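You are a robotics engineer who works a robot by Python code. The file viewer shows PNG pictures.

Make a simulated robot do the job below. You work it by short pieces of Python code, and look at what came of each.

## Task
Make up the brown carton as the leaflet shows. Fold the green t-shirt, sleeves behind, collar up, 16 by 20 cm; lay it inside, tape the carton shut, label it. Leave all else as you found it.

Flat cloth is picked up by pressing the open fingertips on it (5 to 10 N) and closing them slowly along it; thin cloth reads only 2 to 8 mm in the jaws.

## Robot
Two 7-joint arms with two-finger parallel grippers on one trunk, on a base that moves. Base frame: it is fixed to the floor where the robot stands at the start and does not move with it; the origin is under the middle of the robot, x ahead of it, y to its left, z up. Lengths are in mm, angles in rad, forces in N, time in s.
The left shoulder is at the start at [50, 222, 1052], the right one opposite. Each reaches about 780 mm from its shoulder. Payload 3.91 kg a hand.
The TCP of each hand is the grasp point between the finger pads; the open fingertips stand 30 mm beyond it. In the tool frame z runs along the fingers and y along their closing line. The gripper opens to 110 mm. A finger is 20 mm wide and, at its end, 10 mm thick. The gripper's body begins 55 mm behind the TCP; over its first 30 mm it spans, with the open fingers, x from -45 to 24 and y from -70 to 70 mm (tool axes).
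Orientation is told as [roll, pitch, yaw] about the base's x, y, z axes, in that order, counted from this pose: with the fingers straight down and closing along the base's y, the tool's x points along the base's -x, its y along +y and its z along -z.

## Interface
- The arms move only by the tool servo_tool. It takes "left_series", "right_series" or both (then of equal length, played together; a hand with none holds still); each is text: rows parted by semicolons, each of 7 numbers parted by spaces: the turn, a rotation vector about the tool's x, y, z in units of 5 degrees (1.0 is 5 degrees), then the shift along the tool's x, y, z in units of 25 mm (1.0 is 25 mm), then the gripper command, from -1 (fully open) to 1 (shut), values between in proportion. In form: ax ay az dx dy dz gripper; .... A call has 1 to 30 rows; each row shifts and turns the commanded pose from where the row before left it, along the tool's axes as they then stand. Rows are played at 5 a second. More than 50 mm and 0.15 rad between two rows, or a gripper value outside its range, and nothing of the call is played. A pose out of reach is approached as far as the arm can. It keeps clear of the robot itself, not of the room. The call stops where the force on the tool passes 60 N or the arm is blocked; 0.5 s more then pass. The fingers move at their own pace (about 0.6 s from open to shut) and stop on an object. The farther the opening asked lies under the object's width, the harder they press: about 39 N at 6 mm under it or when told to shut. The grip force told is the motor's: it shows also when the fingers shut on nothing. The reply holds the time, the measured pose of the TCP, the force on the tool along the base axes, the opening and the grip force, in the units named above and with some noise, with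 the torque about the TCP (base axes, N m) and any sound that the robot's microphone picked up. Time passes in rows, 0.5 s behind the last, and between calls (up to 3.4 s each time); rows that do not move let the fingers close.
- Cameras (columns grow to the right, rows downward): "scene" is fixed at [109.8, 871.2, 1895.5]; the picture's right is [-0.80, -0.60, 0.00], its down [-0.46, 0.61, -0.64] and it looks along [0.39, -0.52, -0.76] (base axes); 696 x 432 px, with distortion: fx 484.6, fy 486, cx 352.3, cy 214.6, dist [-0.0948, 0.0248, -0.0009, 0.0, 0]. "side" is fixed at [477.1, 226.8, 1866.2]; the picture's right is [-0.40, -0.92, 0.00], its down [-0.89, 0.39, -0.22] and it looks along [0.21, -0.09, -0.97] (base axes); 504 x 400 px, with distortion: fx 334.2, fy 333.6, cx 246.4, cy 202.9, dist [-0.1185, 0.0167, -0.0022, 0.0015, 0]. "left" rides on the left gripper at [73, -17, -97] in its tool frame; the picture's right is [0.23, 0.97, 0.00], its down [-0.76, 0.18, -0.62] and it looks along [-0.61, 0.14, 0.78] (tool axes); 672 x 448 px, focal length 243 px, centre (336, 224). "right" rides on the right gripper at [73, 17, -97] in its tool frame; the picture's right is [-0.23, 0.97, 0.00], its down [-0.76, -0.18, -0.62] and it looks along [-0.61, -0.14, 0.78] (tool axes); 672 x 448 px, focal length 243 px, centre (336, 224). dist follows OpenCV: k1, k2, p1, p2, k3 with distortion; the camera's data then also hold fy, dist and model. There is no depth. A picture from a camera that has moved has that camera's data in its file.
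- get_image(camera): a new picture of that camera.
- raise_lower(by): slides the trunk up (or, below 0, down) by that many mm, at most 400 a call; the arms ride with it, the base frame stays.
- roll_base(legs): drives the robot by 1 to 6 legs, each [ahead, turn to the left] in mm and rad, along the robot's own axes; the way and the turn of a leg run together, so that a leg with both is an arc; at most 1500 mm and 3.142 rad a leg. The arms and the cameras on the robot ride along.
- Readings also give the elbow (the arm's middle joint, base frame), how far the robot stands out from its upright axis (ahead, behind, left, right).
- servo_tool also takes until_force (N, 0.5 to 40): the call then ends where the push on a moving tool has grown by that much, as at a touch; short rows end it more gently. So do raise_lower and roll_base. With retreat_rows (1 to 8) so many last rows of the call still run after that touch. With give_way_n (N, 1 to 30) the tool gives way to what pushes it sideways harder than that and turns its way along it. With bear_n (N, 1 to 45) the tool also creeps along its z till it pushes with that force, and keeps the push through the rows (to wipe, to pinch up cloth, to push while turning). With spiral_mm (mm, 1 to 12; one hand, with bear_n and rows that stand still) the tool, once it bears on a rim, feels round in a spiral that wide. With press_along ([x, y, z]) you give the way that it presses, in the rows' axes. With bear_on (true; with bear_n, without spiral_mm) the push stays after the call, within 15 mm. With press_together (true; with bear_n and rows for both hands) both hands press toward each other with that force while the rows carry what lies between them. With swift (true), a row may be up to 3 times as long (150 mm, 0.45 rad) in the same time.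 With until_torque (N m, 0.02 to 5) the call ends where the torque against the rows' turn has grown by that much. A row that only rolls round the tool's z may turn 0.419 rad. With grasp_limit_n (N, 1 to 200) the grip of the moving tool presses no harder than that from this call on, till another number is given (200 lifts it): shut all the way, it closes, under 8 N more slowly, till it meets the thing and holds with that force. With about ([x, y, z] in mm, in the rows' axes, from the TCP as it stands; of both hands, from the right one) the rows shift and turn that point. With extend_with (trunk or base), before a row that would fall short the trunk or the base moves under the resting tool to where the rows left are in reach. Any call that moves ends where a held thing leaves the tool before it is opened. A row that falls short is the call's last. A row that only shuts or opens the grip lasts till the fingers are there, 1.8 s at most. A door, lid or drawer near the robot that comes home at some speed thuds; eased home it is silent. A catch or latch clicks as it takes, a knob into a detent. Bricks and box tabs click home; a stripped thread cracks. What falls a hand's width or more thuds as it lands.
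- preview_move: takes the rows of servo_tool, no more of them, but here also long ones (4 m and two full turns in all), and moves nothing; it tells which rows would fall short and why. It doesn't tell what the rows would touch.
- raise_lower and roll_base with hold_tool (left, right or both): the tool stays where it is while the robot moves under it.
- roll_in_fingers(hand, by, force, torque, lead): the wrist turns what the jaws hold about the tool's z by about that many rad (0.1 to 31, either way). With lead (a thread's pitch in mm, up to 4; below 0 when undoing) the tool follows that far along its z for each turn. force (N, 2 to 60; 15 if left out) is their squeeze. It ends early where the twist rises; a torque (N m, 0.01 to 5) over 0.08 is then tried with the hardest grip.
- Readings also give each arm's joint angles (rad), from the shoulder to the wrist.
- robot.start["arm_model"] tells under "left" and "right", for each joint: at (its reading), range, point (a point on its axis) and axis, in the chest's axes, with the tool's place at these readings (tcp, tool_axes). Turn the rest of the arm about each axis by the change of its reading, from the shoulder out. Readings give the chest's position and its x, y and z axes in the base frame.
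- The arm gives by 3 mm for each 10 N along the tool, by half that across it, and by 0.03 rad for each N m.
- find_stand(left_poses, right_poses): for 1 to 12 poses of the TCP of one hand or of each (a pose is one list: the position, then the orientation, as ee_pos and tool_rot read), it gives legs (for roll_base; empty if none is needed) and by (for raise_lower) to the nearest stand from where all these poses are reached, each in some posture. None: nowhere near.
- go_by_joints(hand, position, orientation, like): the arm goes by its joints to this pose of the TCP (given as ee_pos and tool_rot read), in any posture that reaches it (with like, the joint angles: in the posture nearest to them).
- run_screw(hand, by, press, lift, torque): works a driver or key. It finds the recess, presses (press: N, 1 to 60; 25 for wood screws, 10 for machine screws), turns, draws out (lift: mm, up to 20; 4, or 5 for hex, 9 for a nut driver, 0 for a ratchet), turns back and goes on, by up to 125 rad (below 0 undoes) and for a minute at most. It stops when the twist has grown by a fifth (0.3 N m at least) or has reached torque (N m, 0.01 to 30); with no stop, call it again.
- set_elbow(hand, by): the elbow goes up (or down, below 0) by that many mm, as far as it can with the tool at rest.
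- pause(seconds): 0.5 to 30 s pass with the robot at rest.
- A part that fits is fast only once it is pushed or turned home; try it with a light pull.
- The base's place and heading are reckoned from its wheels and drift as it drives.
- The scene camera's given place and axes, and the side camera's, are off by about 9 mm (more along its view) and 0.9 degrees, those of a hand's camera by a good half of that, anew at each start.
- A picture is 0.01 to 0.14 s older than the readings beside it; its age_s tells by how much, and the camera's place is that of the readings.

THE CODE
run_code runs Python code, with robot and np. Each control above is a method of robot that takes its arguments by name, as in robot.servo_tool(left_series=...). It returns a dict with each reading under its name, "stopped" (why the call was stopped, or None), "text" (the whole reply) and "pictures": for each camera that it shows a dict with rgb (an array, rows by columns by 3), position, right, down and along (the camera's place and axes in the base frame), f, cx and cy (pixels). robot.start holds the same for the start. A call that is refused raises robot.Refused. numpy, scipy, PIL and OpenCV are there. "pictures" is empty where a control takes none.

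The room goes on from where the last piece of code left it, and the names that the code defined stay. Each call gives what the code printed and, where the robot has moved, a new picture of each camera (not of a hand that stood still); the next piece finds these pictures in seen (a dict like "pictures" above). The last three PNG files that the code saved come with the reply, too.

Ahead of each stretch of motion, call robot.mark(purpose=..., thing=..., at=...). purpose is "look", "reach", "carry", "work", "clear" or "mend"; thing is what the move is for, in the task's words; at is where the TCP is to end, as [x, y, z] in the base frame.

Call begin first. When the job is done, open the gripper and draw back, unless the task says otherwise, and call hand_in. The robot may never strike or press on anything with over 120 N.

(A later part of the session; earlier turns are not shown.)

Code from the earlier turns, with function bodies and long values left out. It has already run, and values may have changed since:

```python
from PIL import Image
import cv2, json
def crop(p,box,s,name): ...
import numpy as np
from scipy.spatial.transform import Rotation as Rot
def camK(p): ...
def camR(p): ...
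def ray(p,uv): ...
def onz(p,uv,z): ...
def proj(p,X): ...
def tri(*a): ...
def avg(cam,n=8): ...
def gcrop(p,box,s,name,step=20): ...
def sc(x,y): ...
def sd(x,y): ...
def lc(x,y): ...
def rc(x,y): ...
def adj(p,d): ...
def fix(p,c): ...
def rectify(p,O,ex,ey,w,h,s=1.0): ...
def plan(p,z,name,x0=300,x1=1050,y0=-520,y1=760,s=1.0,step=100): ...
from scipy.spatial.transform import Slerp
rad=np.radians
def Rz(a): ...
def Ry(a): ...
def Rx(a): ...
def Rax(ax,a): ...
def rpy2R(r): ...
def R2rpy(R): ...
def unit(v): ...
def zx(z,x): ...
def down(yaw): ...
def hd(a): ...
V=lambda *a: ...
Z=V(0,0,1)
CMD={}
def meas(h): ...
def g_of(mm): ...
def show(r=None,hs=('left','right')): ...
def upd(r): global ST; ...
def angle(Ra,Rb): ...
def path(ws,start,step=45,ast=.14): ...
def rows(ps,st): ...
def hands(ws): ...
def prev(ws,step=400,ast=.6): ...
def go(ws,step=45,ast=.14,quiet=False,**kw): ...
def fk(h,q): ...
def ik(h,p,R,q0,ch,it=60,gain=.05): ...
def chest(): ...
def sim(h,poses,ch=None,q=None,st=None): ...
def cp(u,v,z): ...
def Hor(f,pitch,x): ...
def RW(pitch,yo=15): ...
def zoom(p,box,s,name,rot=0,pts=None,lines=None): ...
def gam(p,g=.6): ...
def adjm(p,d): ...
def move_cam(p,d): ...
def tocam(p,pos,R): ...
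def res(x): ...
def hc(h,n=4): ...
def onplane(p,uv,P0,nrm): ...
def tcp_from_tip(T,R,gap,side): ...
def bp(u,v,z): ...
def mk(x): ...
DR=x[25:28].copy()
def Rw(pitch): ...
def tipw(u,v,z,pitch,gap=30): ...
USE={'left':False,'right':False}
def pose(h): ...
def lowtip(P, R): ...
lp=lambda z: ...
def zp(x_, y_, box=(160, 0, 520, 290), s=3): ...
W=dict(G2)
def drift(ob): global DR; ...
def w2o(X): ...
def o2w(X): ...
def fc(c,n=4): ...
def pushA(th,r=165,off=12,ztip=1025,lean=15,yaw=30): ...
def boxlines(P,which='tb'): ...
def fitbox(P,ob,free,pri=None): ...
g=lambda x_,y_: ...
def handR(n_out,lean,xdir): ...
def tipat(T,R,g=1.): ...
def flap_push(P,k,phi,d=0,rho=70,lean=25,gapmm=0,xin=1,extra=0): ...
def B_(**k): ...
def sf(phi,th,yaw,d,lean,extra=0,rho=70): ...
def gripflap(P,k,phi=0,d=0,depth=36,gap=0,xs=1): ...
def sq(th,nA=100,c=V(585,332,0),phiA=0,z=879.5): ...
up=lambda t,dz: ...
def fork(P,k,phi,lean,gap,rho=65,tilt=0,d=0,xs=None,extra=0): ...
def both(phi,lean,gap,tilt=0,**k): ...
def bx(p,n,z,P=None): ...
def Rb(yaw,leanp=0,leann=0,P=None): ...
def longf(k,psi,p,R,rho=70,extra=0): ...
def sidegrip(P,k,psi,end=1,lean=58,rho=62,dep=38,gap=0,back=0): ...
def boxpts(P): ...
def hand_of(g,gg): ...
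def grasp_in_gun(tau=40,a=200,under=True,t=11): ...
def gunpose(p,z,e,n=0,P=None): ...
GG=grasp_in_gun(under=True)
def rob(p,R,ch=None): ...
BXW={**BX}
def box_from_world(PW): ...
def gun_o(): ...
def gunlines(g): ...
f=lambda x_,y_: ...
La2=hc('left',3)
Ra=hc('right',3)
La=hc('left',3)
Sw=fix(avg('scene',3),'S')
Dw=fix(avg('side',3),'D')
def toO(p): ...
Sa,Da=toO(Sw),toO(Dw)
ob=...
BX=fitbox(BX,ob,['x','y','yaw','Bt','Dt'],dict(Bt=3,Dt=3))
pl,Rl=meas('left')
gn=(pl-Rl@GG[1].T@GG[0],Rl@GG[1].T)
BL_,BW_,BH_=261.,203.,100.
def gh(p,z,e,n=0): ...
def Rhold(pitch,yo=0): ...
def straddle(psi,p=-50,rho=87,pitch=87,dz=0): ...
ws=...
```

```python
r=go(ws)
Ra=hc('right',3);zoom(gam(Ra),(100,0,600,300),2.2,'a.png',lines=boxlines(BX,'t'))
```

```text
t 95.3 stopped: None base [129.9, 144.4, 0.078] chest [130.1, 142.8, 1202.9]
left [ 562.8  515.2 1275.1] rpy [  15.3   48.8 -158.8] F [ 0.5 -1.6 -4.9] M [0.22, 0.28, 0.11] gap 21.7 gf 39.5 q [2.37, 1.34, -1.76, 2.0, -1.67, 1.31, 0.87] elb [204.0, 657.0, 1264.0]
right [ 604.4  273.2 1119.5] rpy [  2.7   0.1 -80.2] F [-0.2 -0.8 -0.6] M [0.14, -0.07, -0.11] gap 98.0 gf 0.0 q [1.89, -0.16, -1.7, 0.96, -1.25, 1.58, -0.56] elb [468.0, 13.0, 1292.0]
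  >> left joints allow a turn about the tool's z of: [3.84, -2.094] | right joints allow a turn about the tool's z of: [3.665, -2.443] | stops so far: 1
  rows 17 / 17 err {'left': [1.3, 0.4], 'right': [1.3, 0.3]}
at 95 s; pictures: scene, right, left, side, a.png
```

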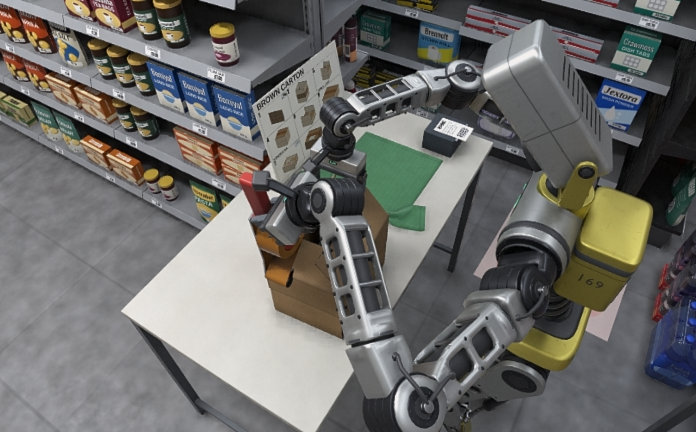

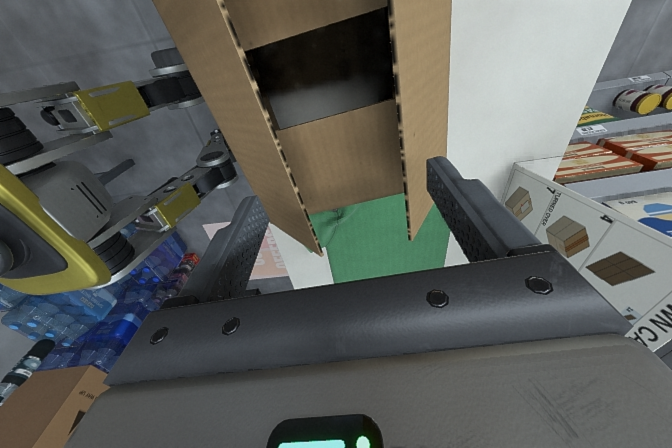

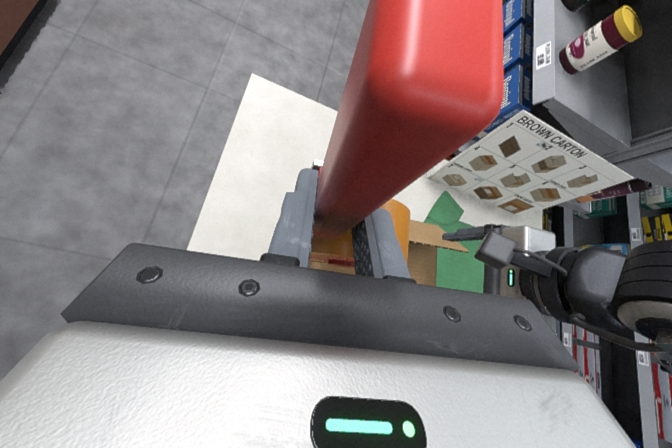

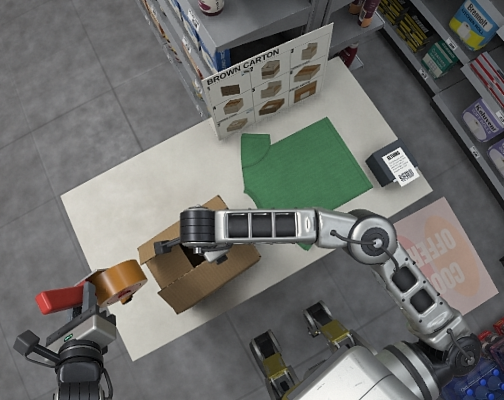

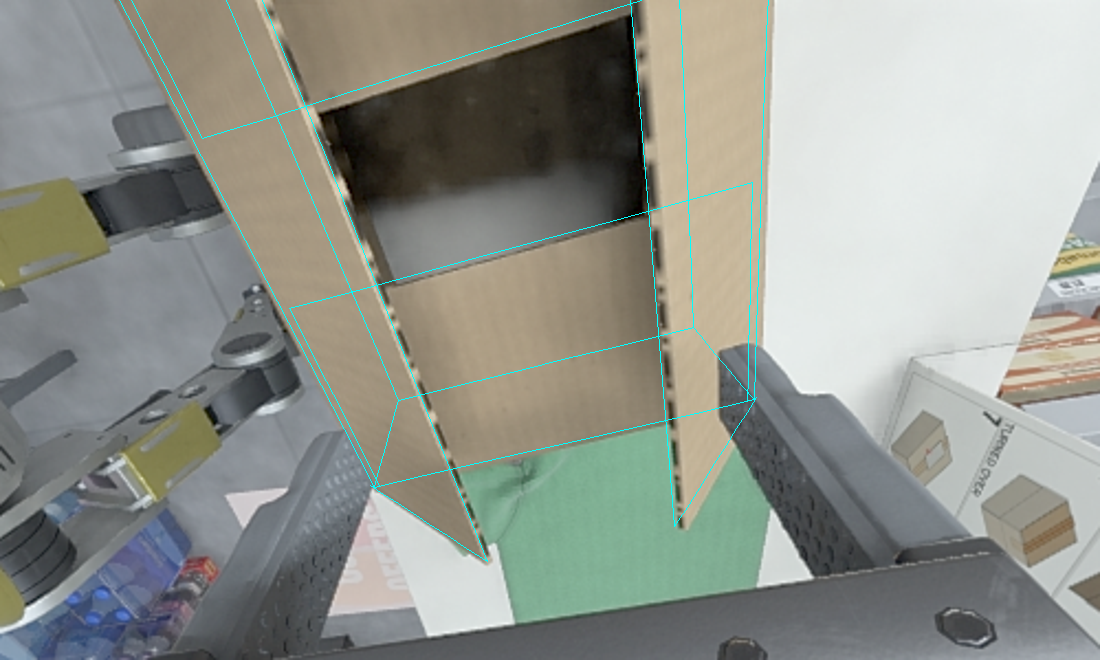

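```python
c=bx(-2,1.5,0);BX.update(x=c[0],y=c[1])
robot.mark(purpose='work',thing='brown carton',at=[float(v) for v in straddle(90)[0]])
r=go([{'right':straddle(38,dz=6)}]+[{'right':straddle(a),'n':2} for a in (46,56,66,76)]+[{'right':straddle(88),'n':2},{'right':straddle(88),'n':2}])
Ra=hc('right',3);zoom(gam(Ra),(100,0,600,300),2.2,'a.png',lines=boxlines({**BX,'Bt':88,'Dt':88},'t'))
```

```text
t 98.1 stopped: None base [129.9, 144.4, 0.078] chest [129.6, 142.9, 1202.9]
right [ 608.2  271.7 1019.6] rpy [  3.3  -0.1 -80.3] F [0.9 0.2 5.9] M [0.18, 0.24, -0.1] gap 29.3 gf 3.0 q [1.73, -0.14, -1.81, 1.04, -1.36, 1.4, -0.52] elb [481.0, 8.0, 1244.0]
  >> right joints allow a turn about the tool's z of: [3.665, -2.443] | stops so far: 1
  rows 13 / 13 err {'right': [3.2, 0.4]}
at 98 s; pictures: scene, right, side, a.png
```

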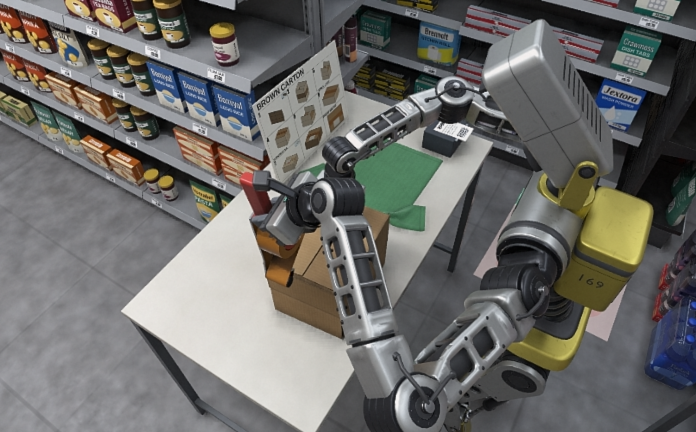

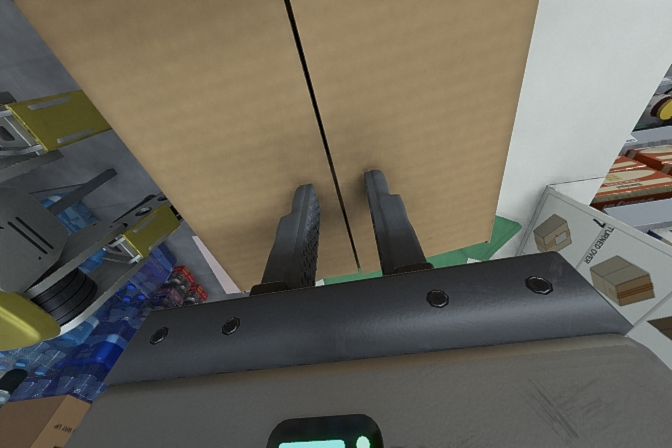

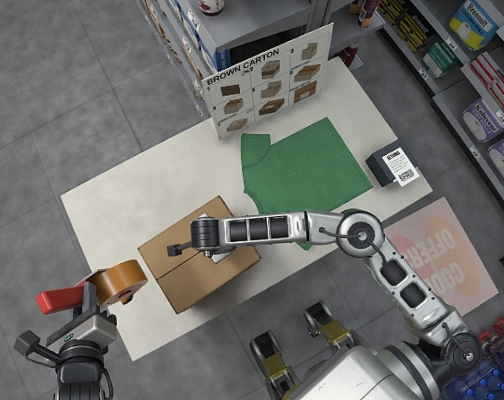

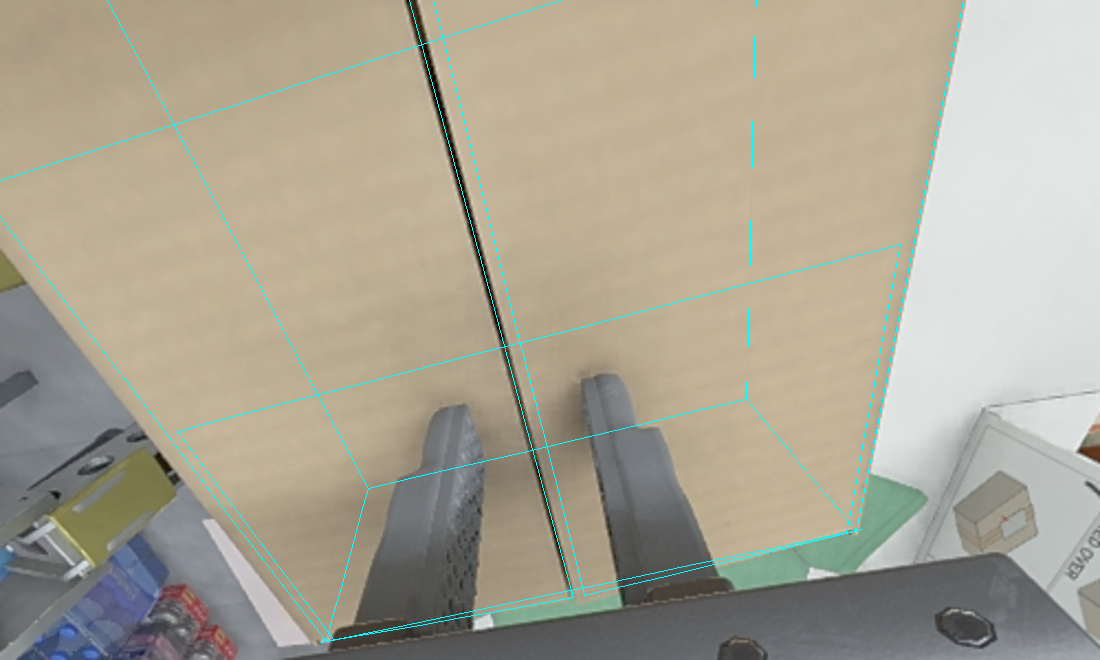

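```python
c=bx(0,-2.3,0);BX.update(x=c[0],y=c[1])
def hold(p,n,zs,pitch,yo=0):
    """closed right fingers, their lower edge on the point (p,n,zs)"""
    R=Rhold(pitch,yo);a=rad(pitch)
    return tipat(bx(p,n+(6*np.cos(a)+4*np.sin(a) if pitch<80 else 0),zs+(6+4*np.cos(a)-6*np.sin(a))),R)
USE['right']=True
r=go([{'right':hold(-50,4,6,85),'n':3},{'right':hold(-50,3,4,70,4)},{'right':hold(-50,4,3,52,10)},{'right':hold(-50,4,3,36,15)},{'right':hold(-50,4,3,36,15),'n':2}])
r=upd(robot.set_elbow(hand='right',by=-260));show(hs=['right'])
Ra=hc('right',3);zoom(gam(Ra),(100,0,600,300),2.2,'a.png',90,lines=boxlines({**BX,'Bt':90,'Dt':90},'t'))
```

```text
t 101.0 stopped: None base [129.9, 144.4, 0.078] chest [129.6, 142.9, 1203.7]
right [ 597.   262.3 1007.7] rpy [ 55.5   8.6 -67.5] F [0.1 0.6 5.6] M [-0.17, -0.13, 0.07] gap 0.0 gf 30.5 q [1.81, 0.08, -2.1, 1.87, -2.62, 1.05, 0.53] elb [489.0, -58.0, 1264.0]
  >> right joints allow a turn about the tool's z of: [3.142, -1.571] | stops so far: 1
  rows 13 / 13 err {'right': [2.1, 0.7]}
t 102.5 stopped: None base [129.9, 144.4, 0.078] chest [129.6, 142.9, 1203.1]
right [ 596.8  262.5 1007.9] rpy [ 55.4   8.6 -67.5] F [-1.5  1.3  5.3] M [-0.36, 0.01, -0.1] gap 0.0 gf 30.7 q [1.18, 0.22, -1.49, 1.87, -2.85, 1.32, -0.12] elb [474.0, -100.0, 1094.0]
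  >> right hand out of reach, approached as far as the arm can: row 1 | stops so far: 1
at 102 s; pictures: scene, right, side, a.png
```

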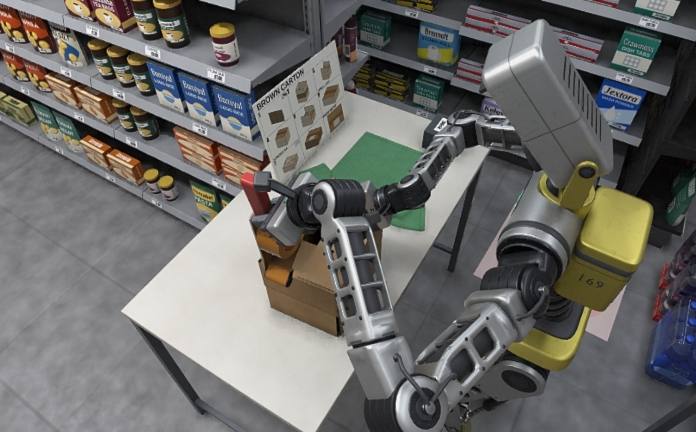

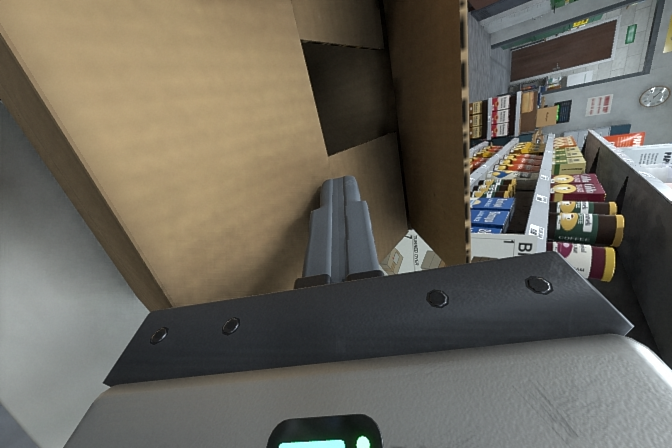

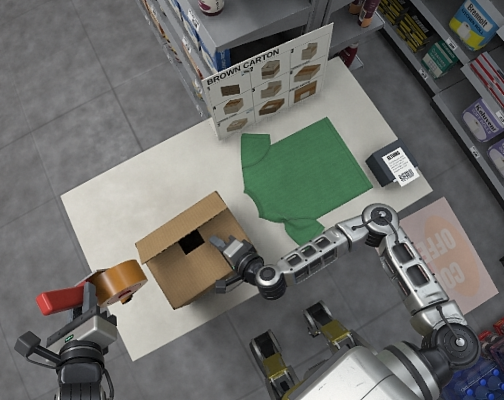

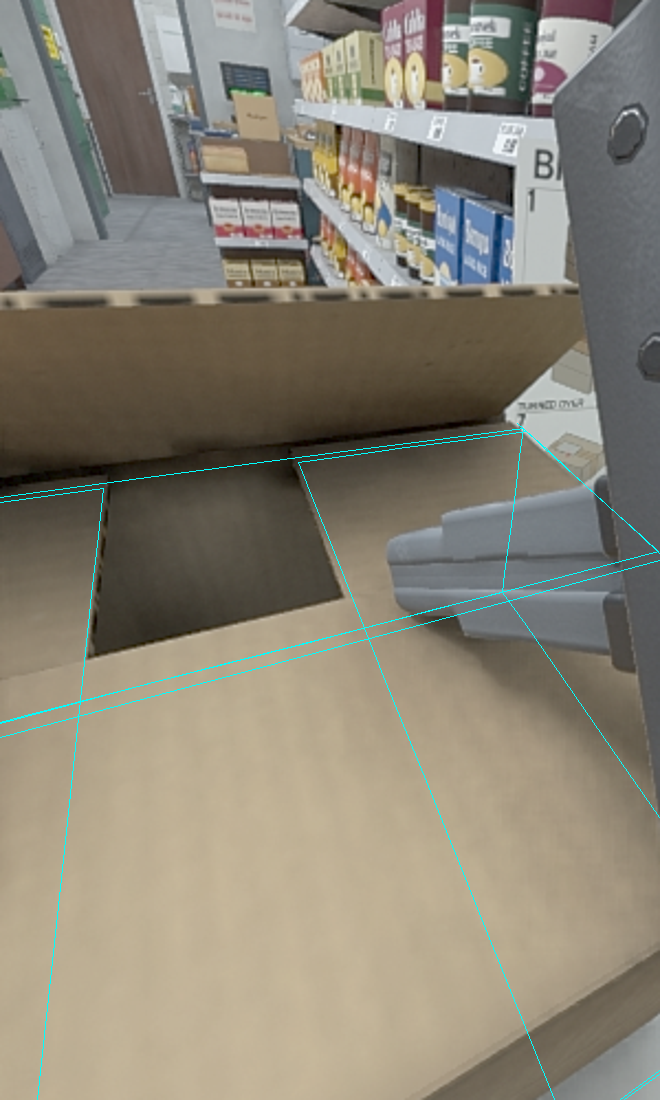

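```python
Sa=fc('S',3);Da=fc('D',3)
gcrop(gam(Sa),(240,210,400,350),6,'a.png',10)
BX.update(Bt=40,Dt=90)
ob=[(Da,'Bth1',(216,191)),(Da,'Bth0',(135,243)),(Da,'Dth1',(174,310)),(Da,'Bt0',(138,264)),(Ra,'Bth1',(409,228)),(Ra,'At1',(384,48)),(Ra,'Ct0',(396,132))]
gcrop(gam(Da),(120,180,280,330),5,'b.png',10)
```

```text
at 102 s; pictures: a.png, b.png
```

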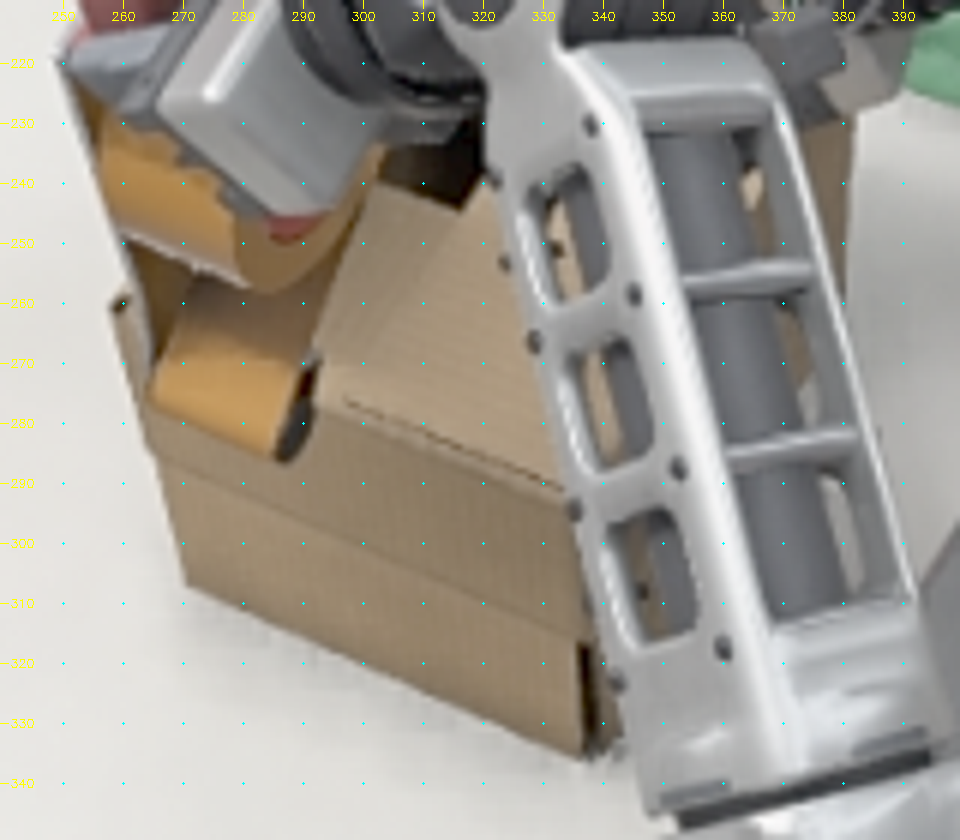

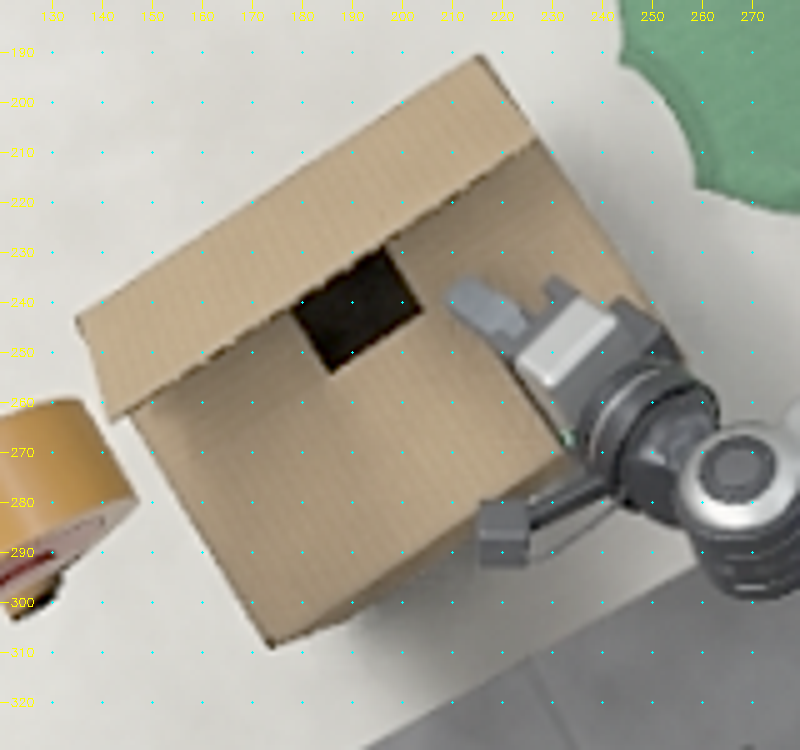

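```python
BX.update(Bt=46,Dt=90)
ob=[(Da,'Bth1',(215.5,190.5)),(Da,'Bt1',(227,207.5)),(Da,'Bth0',(134.5,243)),(Da,'Dth1',(174,309)),(Da,'Bt0',(141.5,263.5)),(Ra,'Bth1',(410,229)),(Ra,'At1',(384,49)),(Ra,'Ct0',(396,132)),(Sa,'Ab1',(270.5,306.5)),(Sa,'Ab0',(336.5,335.5))]
BX=fitbox(BX,ob,['x','y','yaw','Bt'],dict(Bt=10))
for uv in [(291,0),(328,156)]: X=onz(Ra,uv,987);print((X-bx(0,0,0))@np.c_[hd(BX['yaw']+90),hd(BX['yaw'])])
def arcB(psi,rho=86,dz=0,p=-50):
    return hold(p,BW_/2-rho*np.sin(rad(psi))+1.5*np.cos(rad(psi)),3+rho*np.cos(rad(psi))+1.5*np.sin(rad(psi))+dz,36,15)
robot.mark(purpose='mend',thing='brown carton',at=[float(v) for v in arcB(90)[0]])
ws=[{'right':hold(-50,-30,40,36,15)},{'right':hold(-50,-25,100,36,15)},{'right':hold(-50,25,100,36,15)},{'right':arcB(45,dz=14)}]+[{'right':arcB(a),'n':2} for a in (52,62,72,82)]+[{'right':arcB(90,dz=0),'n':2}]
prev(ws)
```

```text
{'x': 610.4, 'y': 324.2, 'z': 881.0, 'yaw': 9.0, 'th': 90.0, 'At': 90.0, 'Ct': 90.0, 'Bt': 45.5, 'Dt': 90.0, 'rx': 0.0, 'ry': 0.0, 'FL': 99.5, 'H': 100.0, 'L': 261.0, 'W': 203.0}
res [-0.1  1.5  0.9  0.2  1.1 -0.5  0.3 -0.7 -1.2  0.1  1.5  0.5  1.8 -2.1 -0.2  0.1  0.6 -1.4  1.1  0.2]
[42.3 -1.8]
[-30.1  -0.3]
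9 rows: every row is in reach
at 102 s; pictures: scene, side
```

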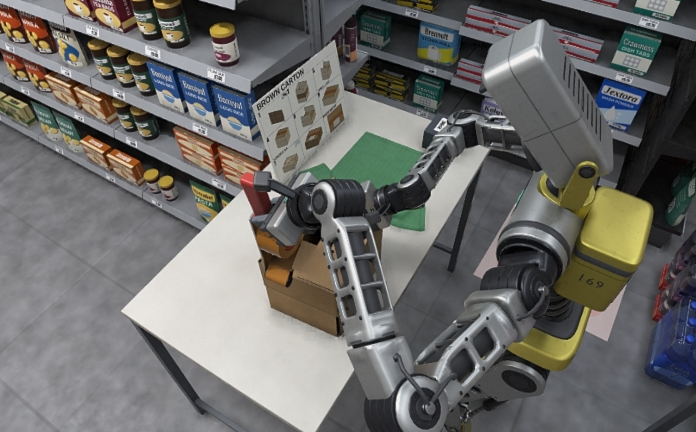

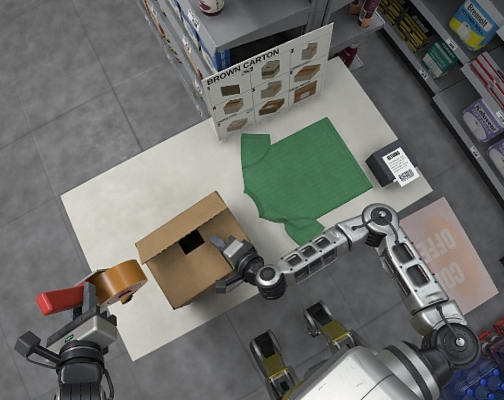

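```python
r=go(ws)
Ra=hc('right',3);zoom(gam(Ra),(100,0,600,300),2.2,'a.png',90,lines=boxlines({**BX,'Bt':90,'Dt':90},'t'))
```

```text
t 106.1 stopped: None base [129.9, 144.4, 0.078] chest [129.5, 142.8, 1203.2]
right [ 620.7  267.7 1011.5] rpy [ 55.3   8.4 -68.4] F [1.7 0.7 8.2] M [-0.3, 0.1, 0.07] gap 0.0 gf 29.5 q [1.19, 0.2, -1.46, 1.77, -2.83, 1.28, -0.17] elb [475.0, -92.0, 1096.0]
  >> right joints allow a turn about the tool's z of: [3.142, -4.189] | stops so far: 1
  rows 16 / 16 err {'right': [4.4, 0.6]}
at 106 s; pictures: scene, right, side, a.png
```

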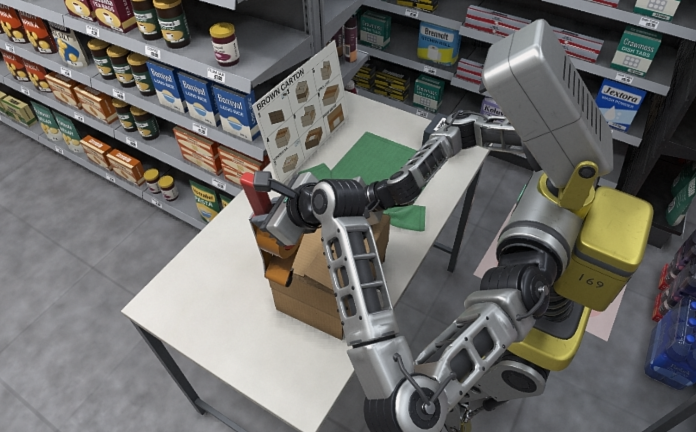

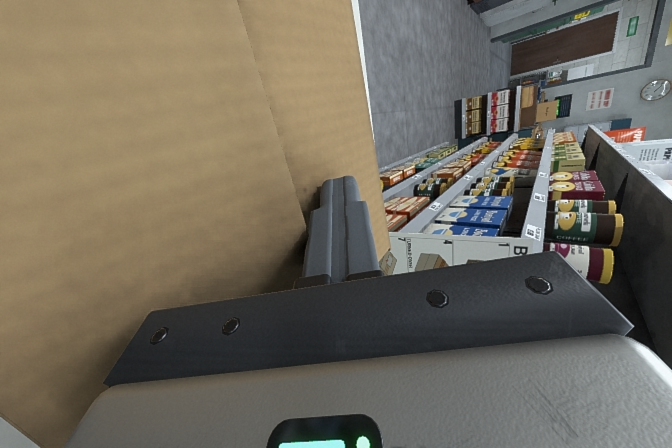

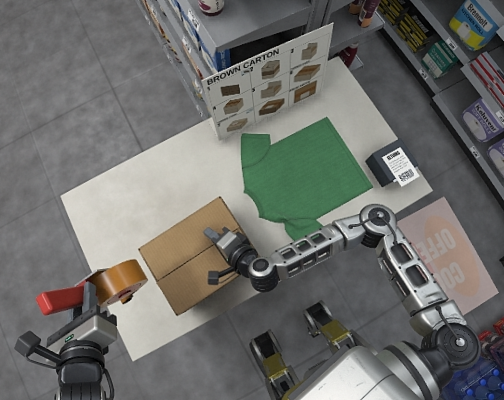

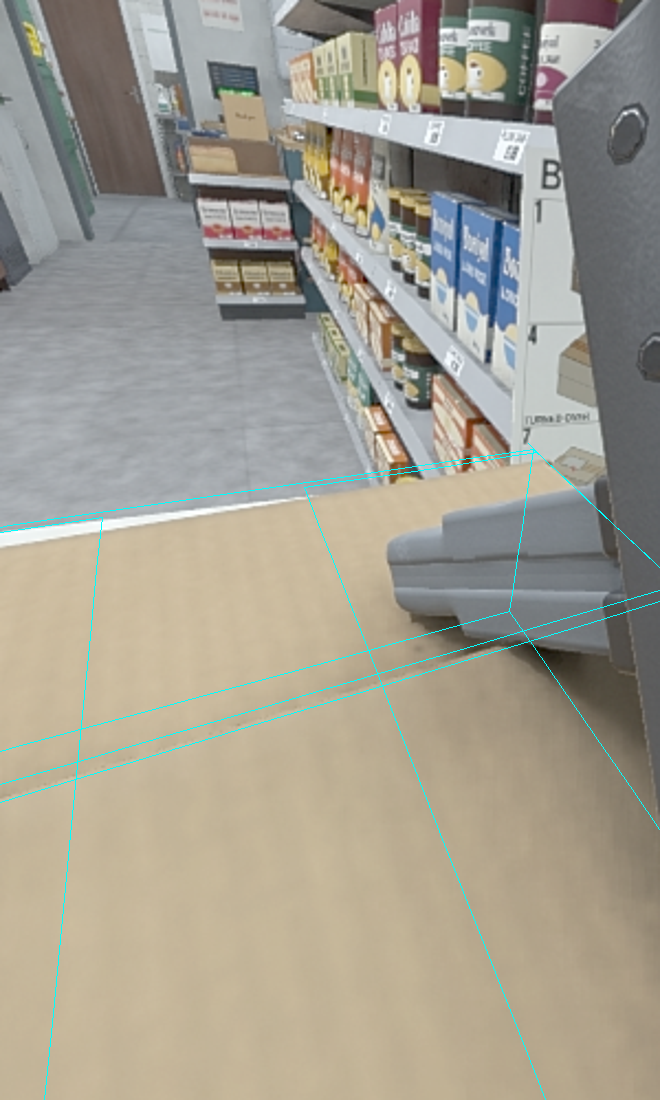

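```python
Sa=fc('S',3);Da=fc('D',3)
def refine_corner(p,uv,w=3):
    g=cv2.cvtColor(p['rgb'],cv2.COLOR_RGB2GRAY);c=np.array([[uv]],np.float32)
    cv2.cornerSubPix(g,c,(w,w),(-1,-1),(3,30,.01));return c[0,0]
BX.update(Bt=90,Dt=85)
ob=[(Da,'Bth1',(219,197)),(Da,'Bth0',(137,249.5)),(Da,'Dth1',(176.5,315.5)),(Ra,'Bth1',(391.5,249))]
gcrop(gam(Da),(120,180,280,330),5,'b.png',10)
BX=fitbox(BX,ob,['x','y','yaw'])
for uv in [(238,0),(305,222),(357,0),(378,170)]: X=onz(Ra,uv,993 if uv[0]<320 else 986);print((X-bx(0,0,0))@np.c_[hd(BX['yaw']+90),hd(BX['yaw'])])
wsL=[{'left':gh(60,90,92,45)},{'left':gh(-110,75,102,45)},{'left':gh(-185,30,105,15)},{'left':gh(-175,-48,105)}]
prev(wsL+[{'left':gh(-138,-48,105)},{'left':gh(-138,20,105)},{'left':gh(-120,18,85)}])
```

```text
{'x': 593.1, 'y': 322.4, 'z': 881.0, 'yaw': 8.7, 'th': 90.0, 'At': 90.0, 'Ct': 90.0, 'Bt': 90.0, 'Dt': 85.0, 'rx': 0.0, 'ry': 0.0, 'FL': 99.5, 'H': 100.0, 'L': 261.0, 'W': 203.0}
res [-0.2  0.4  1.5 -1.7  0.7 -1.3 -2.9 -0.6]
[36.7  9.6]
[-57.2  10.5]
[ 53.8 106.7]
[-54.5 100.7]
7 rows: every row is in reach
at 106 s; pictures: scene, side, b.png
```

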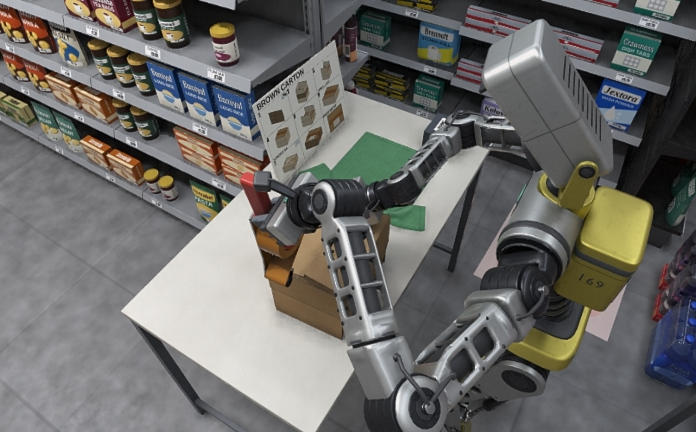

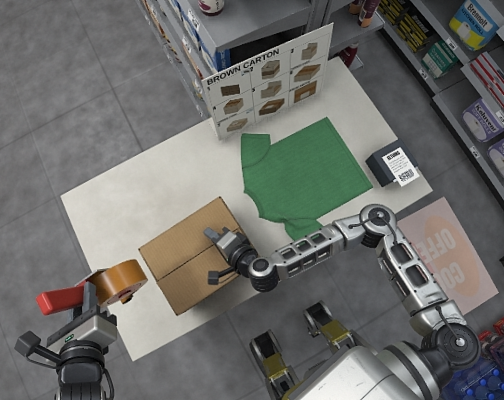

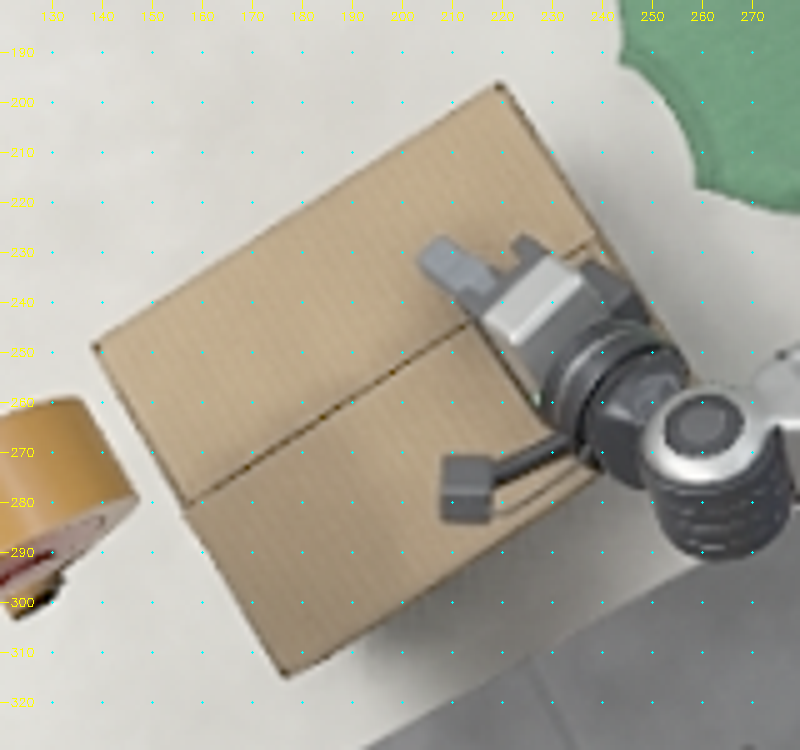

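```python
robot.mark(purpose='carry',thing='tape gun',at=[float(v) for v in gh(-175,-48,105)[0]])
r=go(wsL);show(hs=['right'])
Sa=fc('S',3);Da=fc('D',3);La=hc('left',3)
def gun_now(): pl,Rl=meas('left');return (pl-Rl@GG[1].T@GG[0],Rl@GG[1].T)
zoom(gam(Sa),(280,110,420,290),5,'a.png',lines=gunlines(gun_now())+boxlines(BX,'t')[1:2]);zoom(gam(Da),(190,160,330,300),6,'b.png',lines=gunlines(gun_now()))
```

```text
t 109.5 stopped: None base [129.9, 144.4, 0.078] chest [129.5, 142.6, 1204.7]
left [ 625.3   59.2 1116.4] rpy [-22.3  47.6 172.3] F [-1.5 -2.2 -1.3] M [-0.05, 0.48, 0.41] gap 21.7 gf 39.3 q [2.03, -0.34, -1.94, 1.31, -1.86, 1.5, 1.62] elb [420.0, 272.0, 1321.0]
  >> left joints allow a turn about the tool's z of: [1.92, -1.396] | stops so far: 1
  rows 15 / 15 err {'left': [2.9, 0.5]}
t 109.5 stopped: None base [129.9, 144.4, 0.078] chest [129.5, 142.6, 1204.7]
right [ 621.   267.7 1010.8] rpy [ 55.3   8.4 -68.6] F [2.2 1.2 7.5] M [-0.35, -0.03, -0.04] gap 0.0 gf 30.3 q [1.19, 0.2, -1.46, 1.77, -2.83, 1.28, -0.16] elb [474.0, -92.0, 1096.0]
  >> left joints allow a turn about the tool's z of: [1.92, -1.396] | stops so far: 1
at 109 s; pictures: scene, left, side, a.png, b.png
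```

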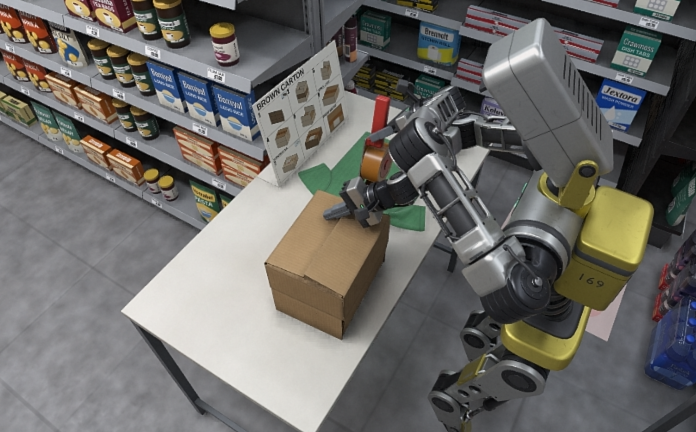

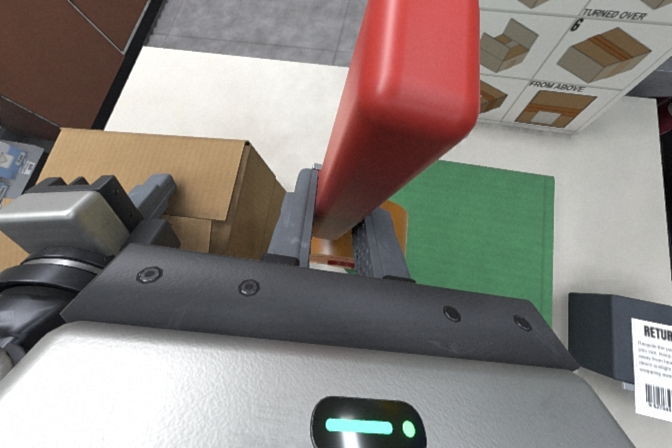

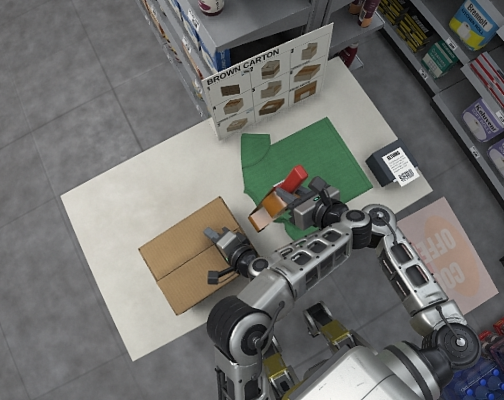

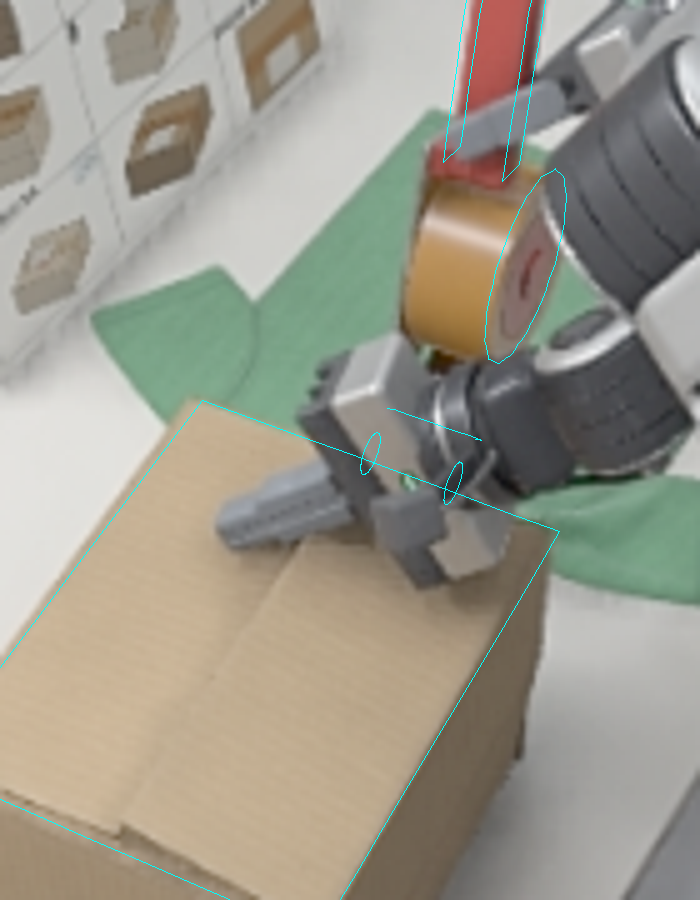

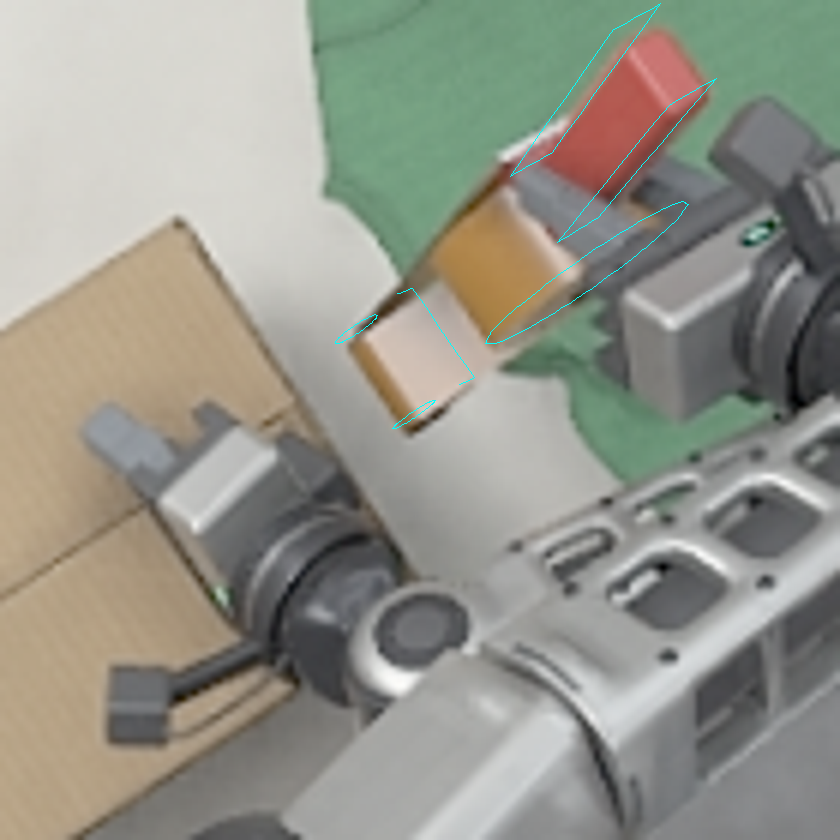

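```python
a=cv2.resize(gam(La2,.7)['rgb'][0:290,280:520],None,fx=2.6,fy=2.6,interpolation=cv2.INTER_CUBIC);b=cv2.resize(gam(La,.7)['rgb'][0:290,280:520],None,fx=2.6,fy=2.6,interpolation=cv2.INTER_CUBIC)
Image.fromarray(np.hstack([a,b])).save('a.png')
zoom(gam(La),(30,100,330,300),4,'b.png',lines=boxlines({**BX,'Dt':83},'t'))
```

```text
at 109 s; pictures: a.png, b.png
```

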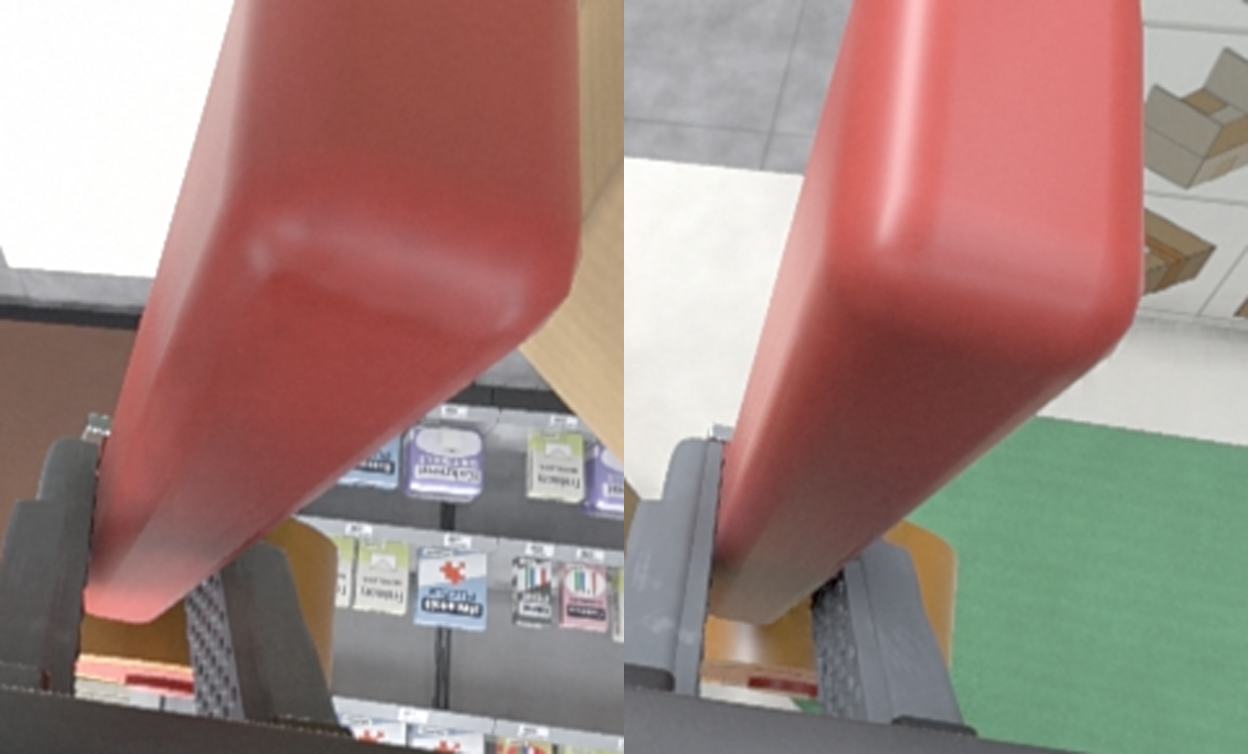

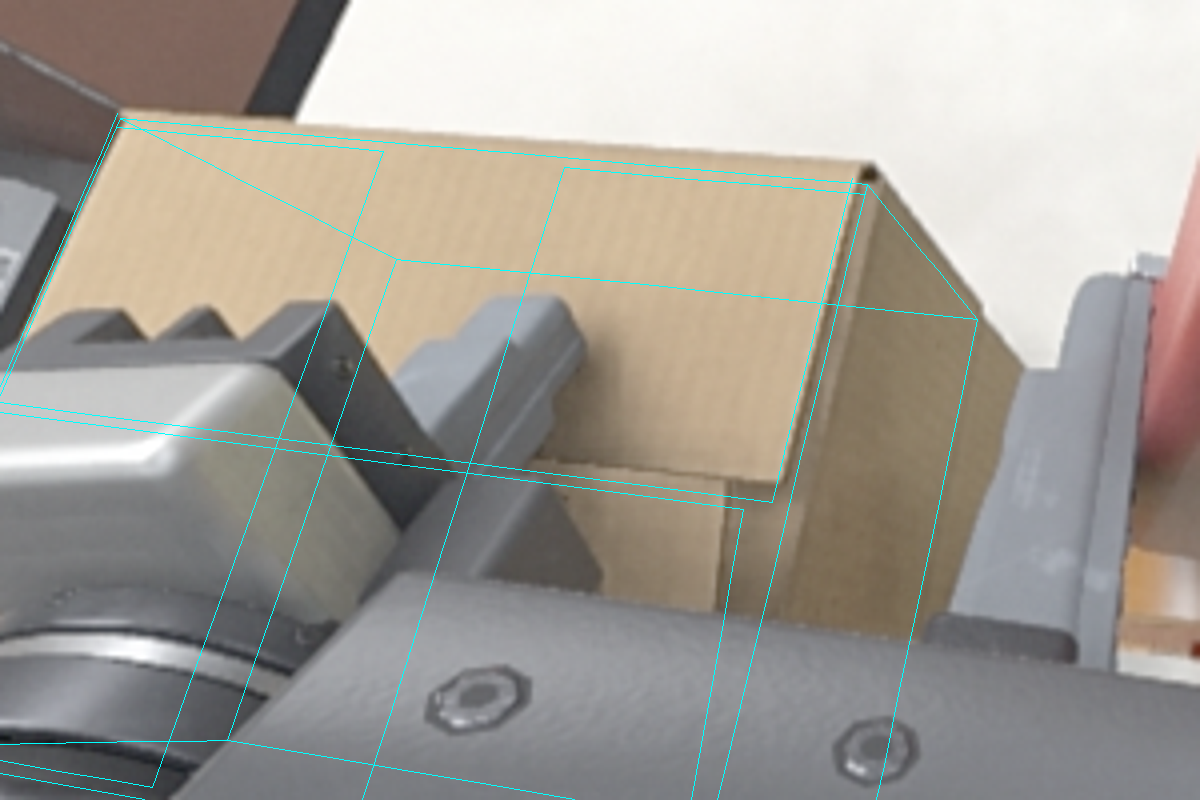

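```python
DR[0]-=4.5
GG=grasp_in_gun(a=206)
f=lambda x_,y_:(30+x_/4-.5,100+y_/4-.5)
Da=fc('D',2)
BX=fitbox(BX,[(La,'Bt1',f(780,483)),(La,'BCu',f(872,178)),(La,'ABu',f(122,115)),(La,'Dt0',f(726,484)),(Da,'Bth1',(219,197)),(Da,'Bth0',(137,249.5)),(Da,'Dth1',(176.5,315.5))],['x','y','yaw','Dt'])
robot.mark(purpose='work',thing='tape',at=[float(v) for v in gh(-139,-10,105)[0]])
r=go([{'left':gh(-152,-50,105),'right':(CMD['right'][0]-3*Z,)},{'left':gh(-139,-50,105),'n':4},{'left':gh(-139,-50,105),'n':2}])
```

```text
{'x': 596.8, 'y': 322.0, 'z': 881.0, 'yaw': 9.4, 'th': 90.0, 'At': 90.0, 'Ct': 90.0, 'Bt': 90.0, 'Dt': 76.8, 'rx': 0.0, 'ry': 0.0, 'FL': 99.5, 'H': 100.0, 'L': 261.0, 'W': 203.0}
res [-0.1  0.3 -0.5 -2.3 -0.2 -0.5  0.   1.  -0.7  0.4  1.6 -0.7  1.6 -0.8]
t 111.6 stopped: None base [129.9, 144.4, 0.078] chest [129.6, 142.7, 1204.6]
left [ 623.9   93.1 1120.7] rpy [-22.7  47.9 172. ] F [-1.4 -1.  -2.2] M [-0.17, 0.31, 0.09] gap 21.7 gf 38.9 q [2.06, -0.22, -1.94, 1.46, -1.88, 1.5, 1.66] elb [423.0, 304.0, 1333.0]
right [ 621.1  267.7 1008.6] rpy [ 55.2   8.4 -68.5] F [1.7 1.4 9.4] M [-0.33, 0.06, -0.09] gap 0.0 gf 30.2 q [1.18, 0.2, -1.46, 1.76, -2.84, 1.27, -0.16] elb [474.0, -92.0, 1095.0]
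  >> left joints allow a turn about the tool's z of: [2.269, -1.396] | right joints allow a turn about the tool's z of: [3.142, -0.524] | stops so far: 1
  rows 7 / 7 err {'left': [1.0, 0.3], 'right': [4.6, 0.4]}
at 112 s; pictures: scene, left, side
```

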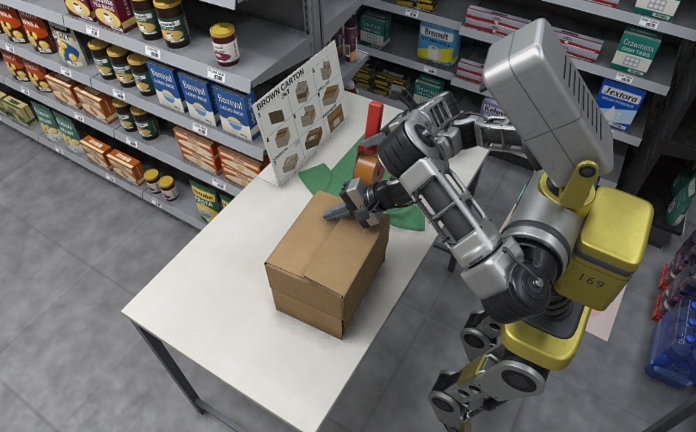

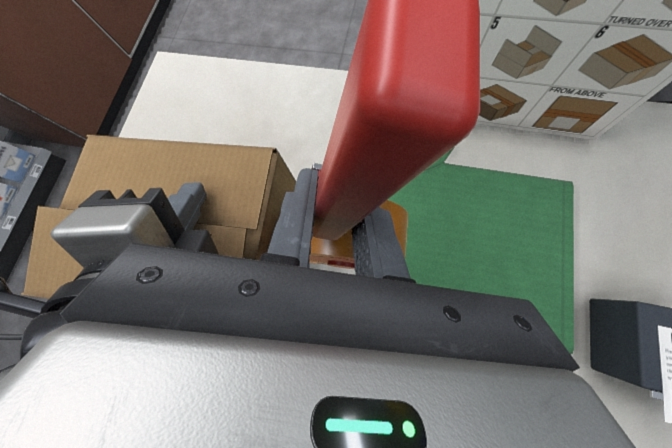

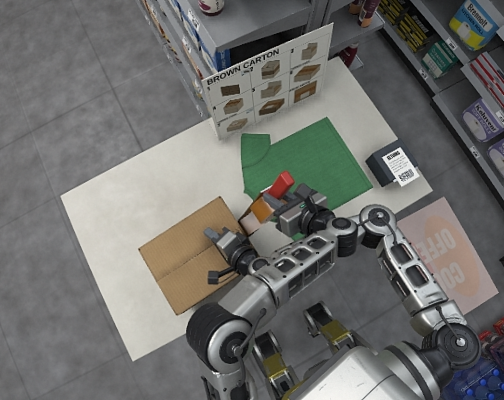

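```python
Da=fc('D',8);La=hc('left',3)
zoom(gam(Da),(215,185,285,250),14,'a.png');zoom(gam(Da),(215,185,285,250),14,'b.png',lines=gunlines(gun_now())[:2]+boxlines(BX,'t')[:2])
g_=gun_now();print((g_[0]-bx(0,0,0))@np.c_[hd(BX['yaw']+90),hd(BX['yaw']),Z])
```

```text
[-139.     1.2  -49.1]
at 112 s; pictures: a.png, b.png
```

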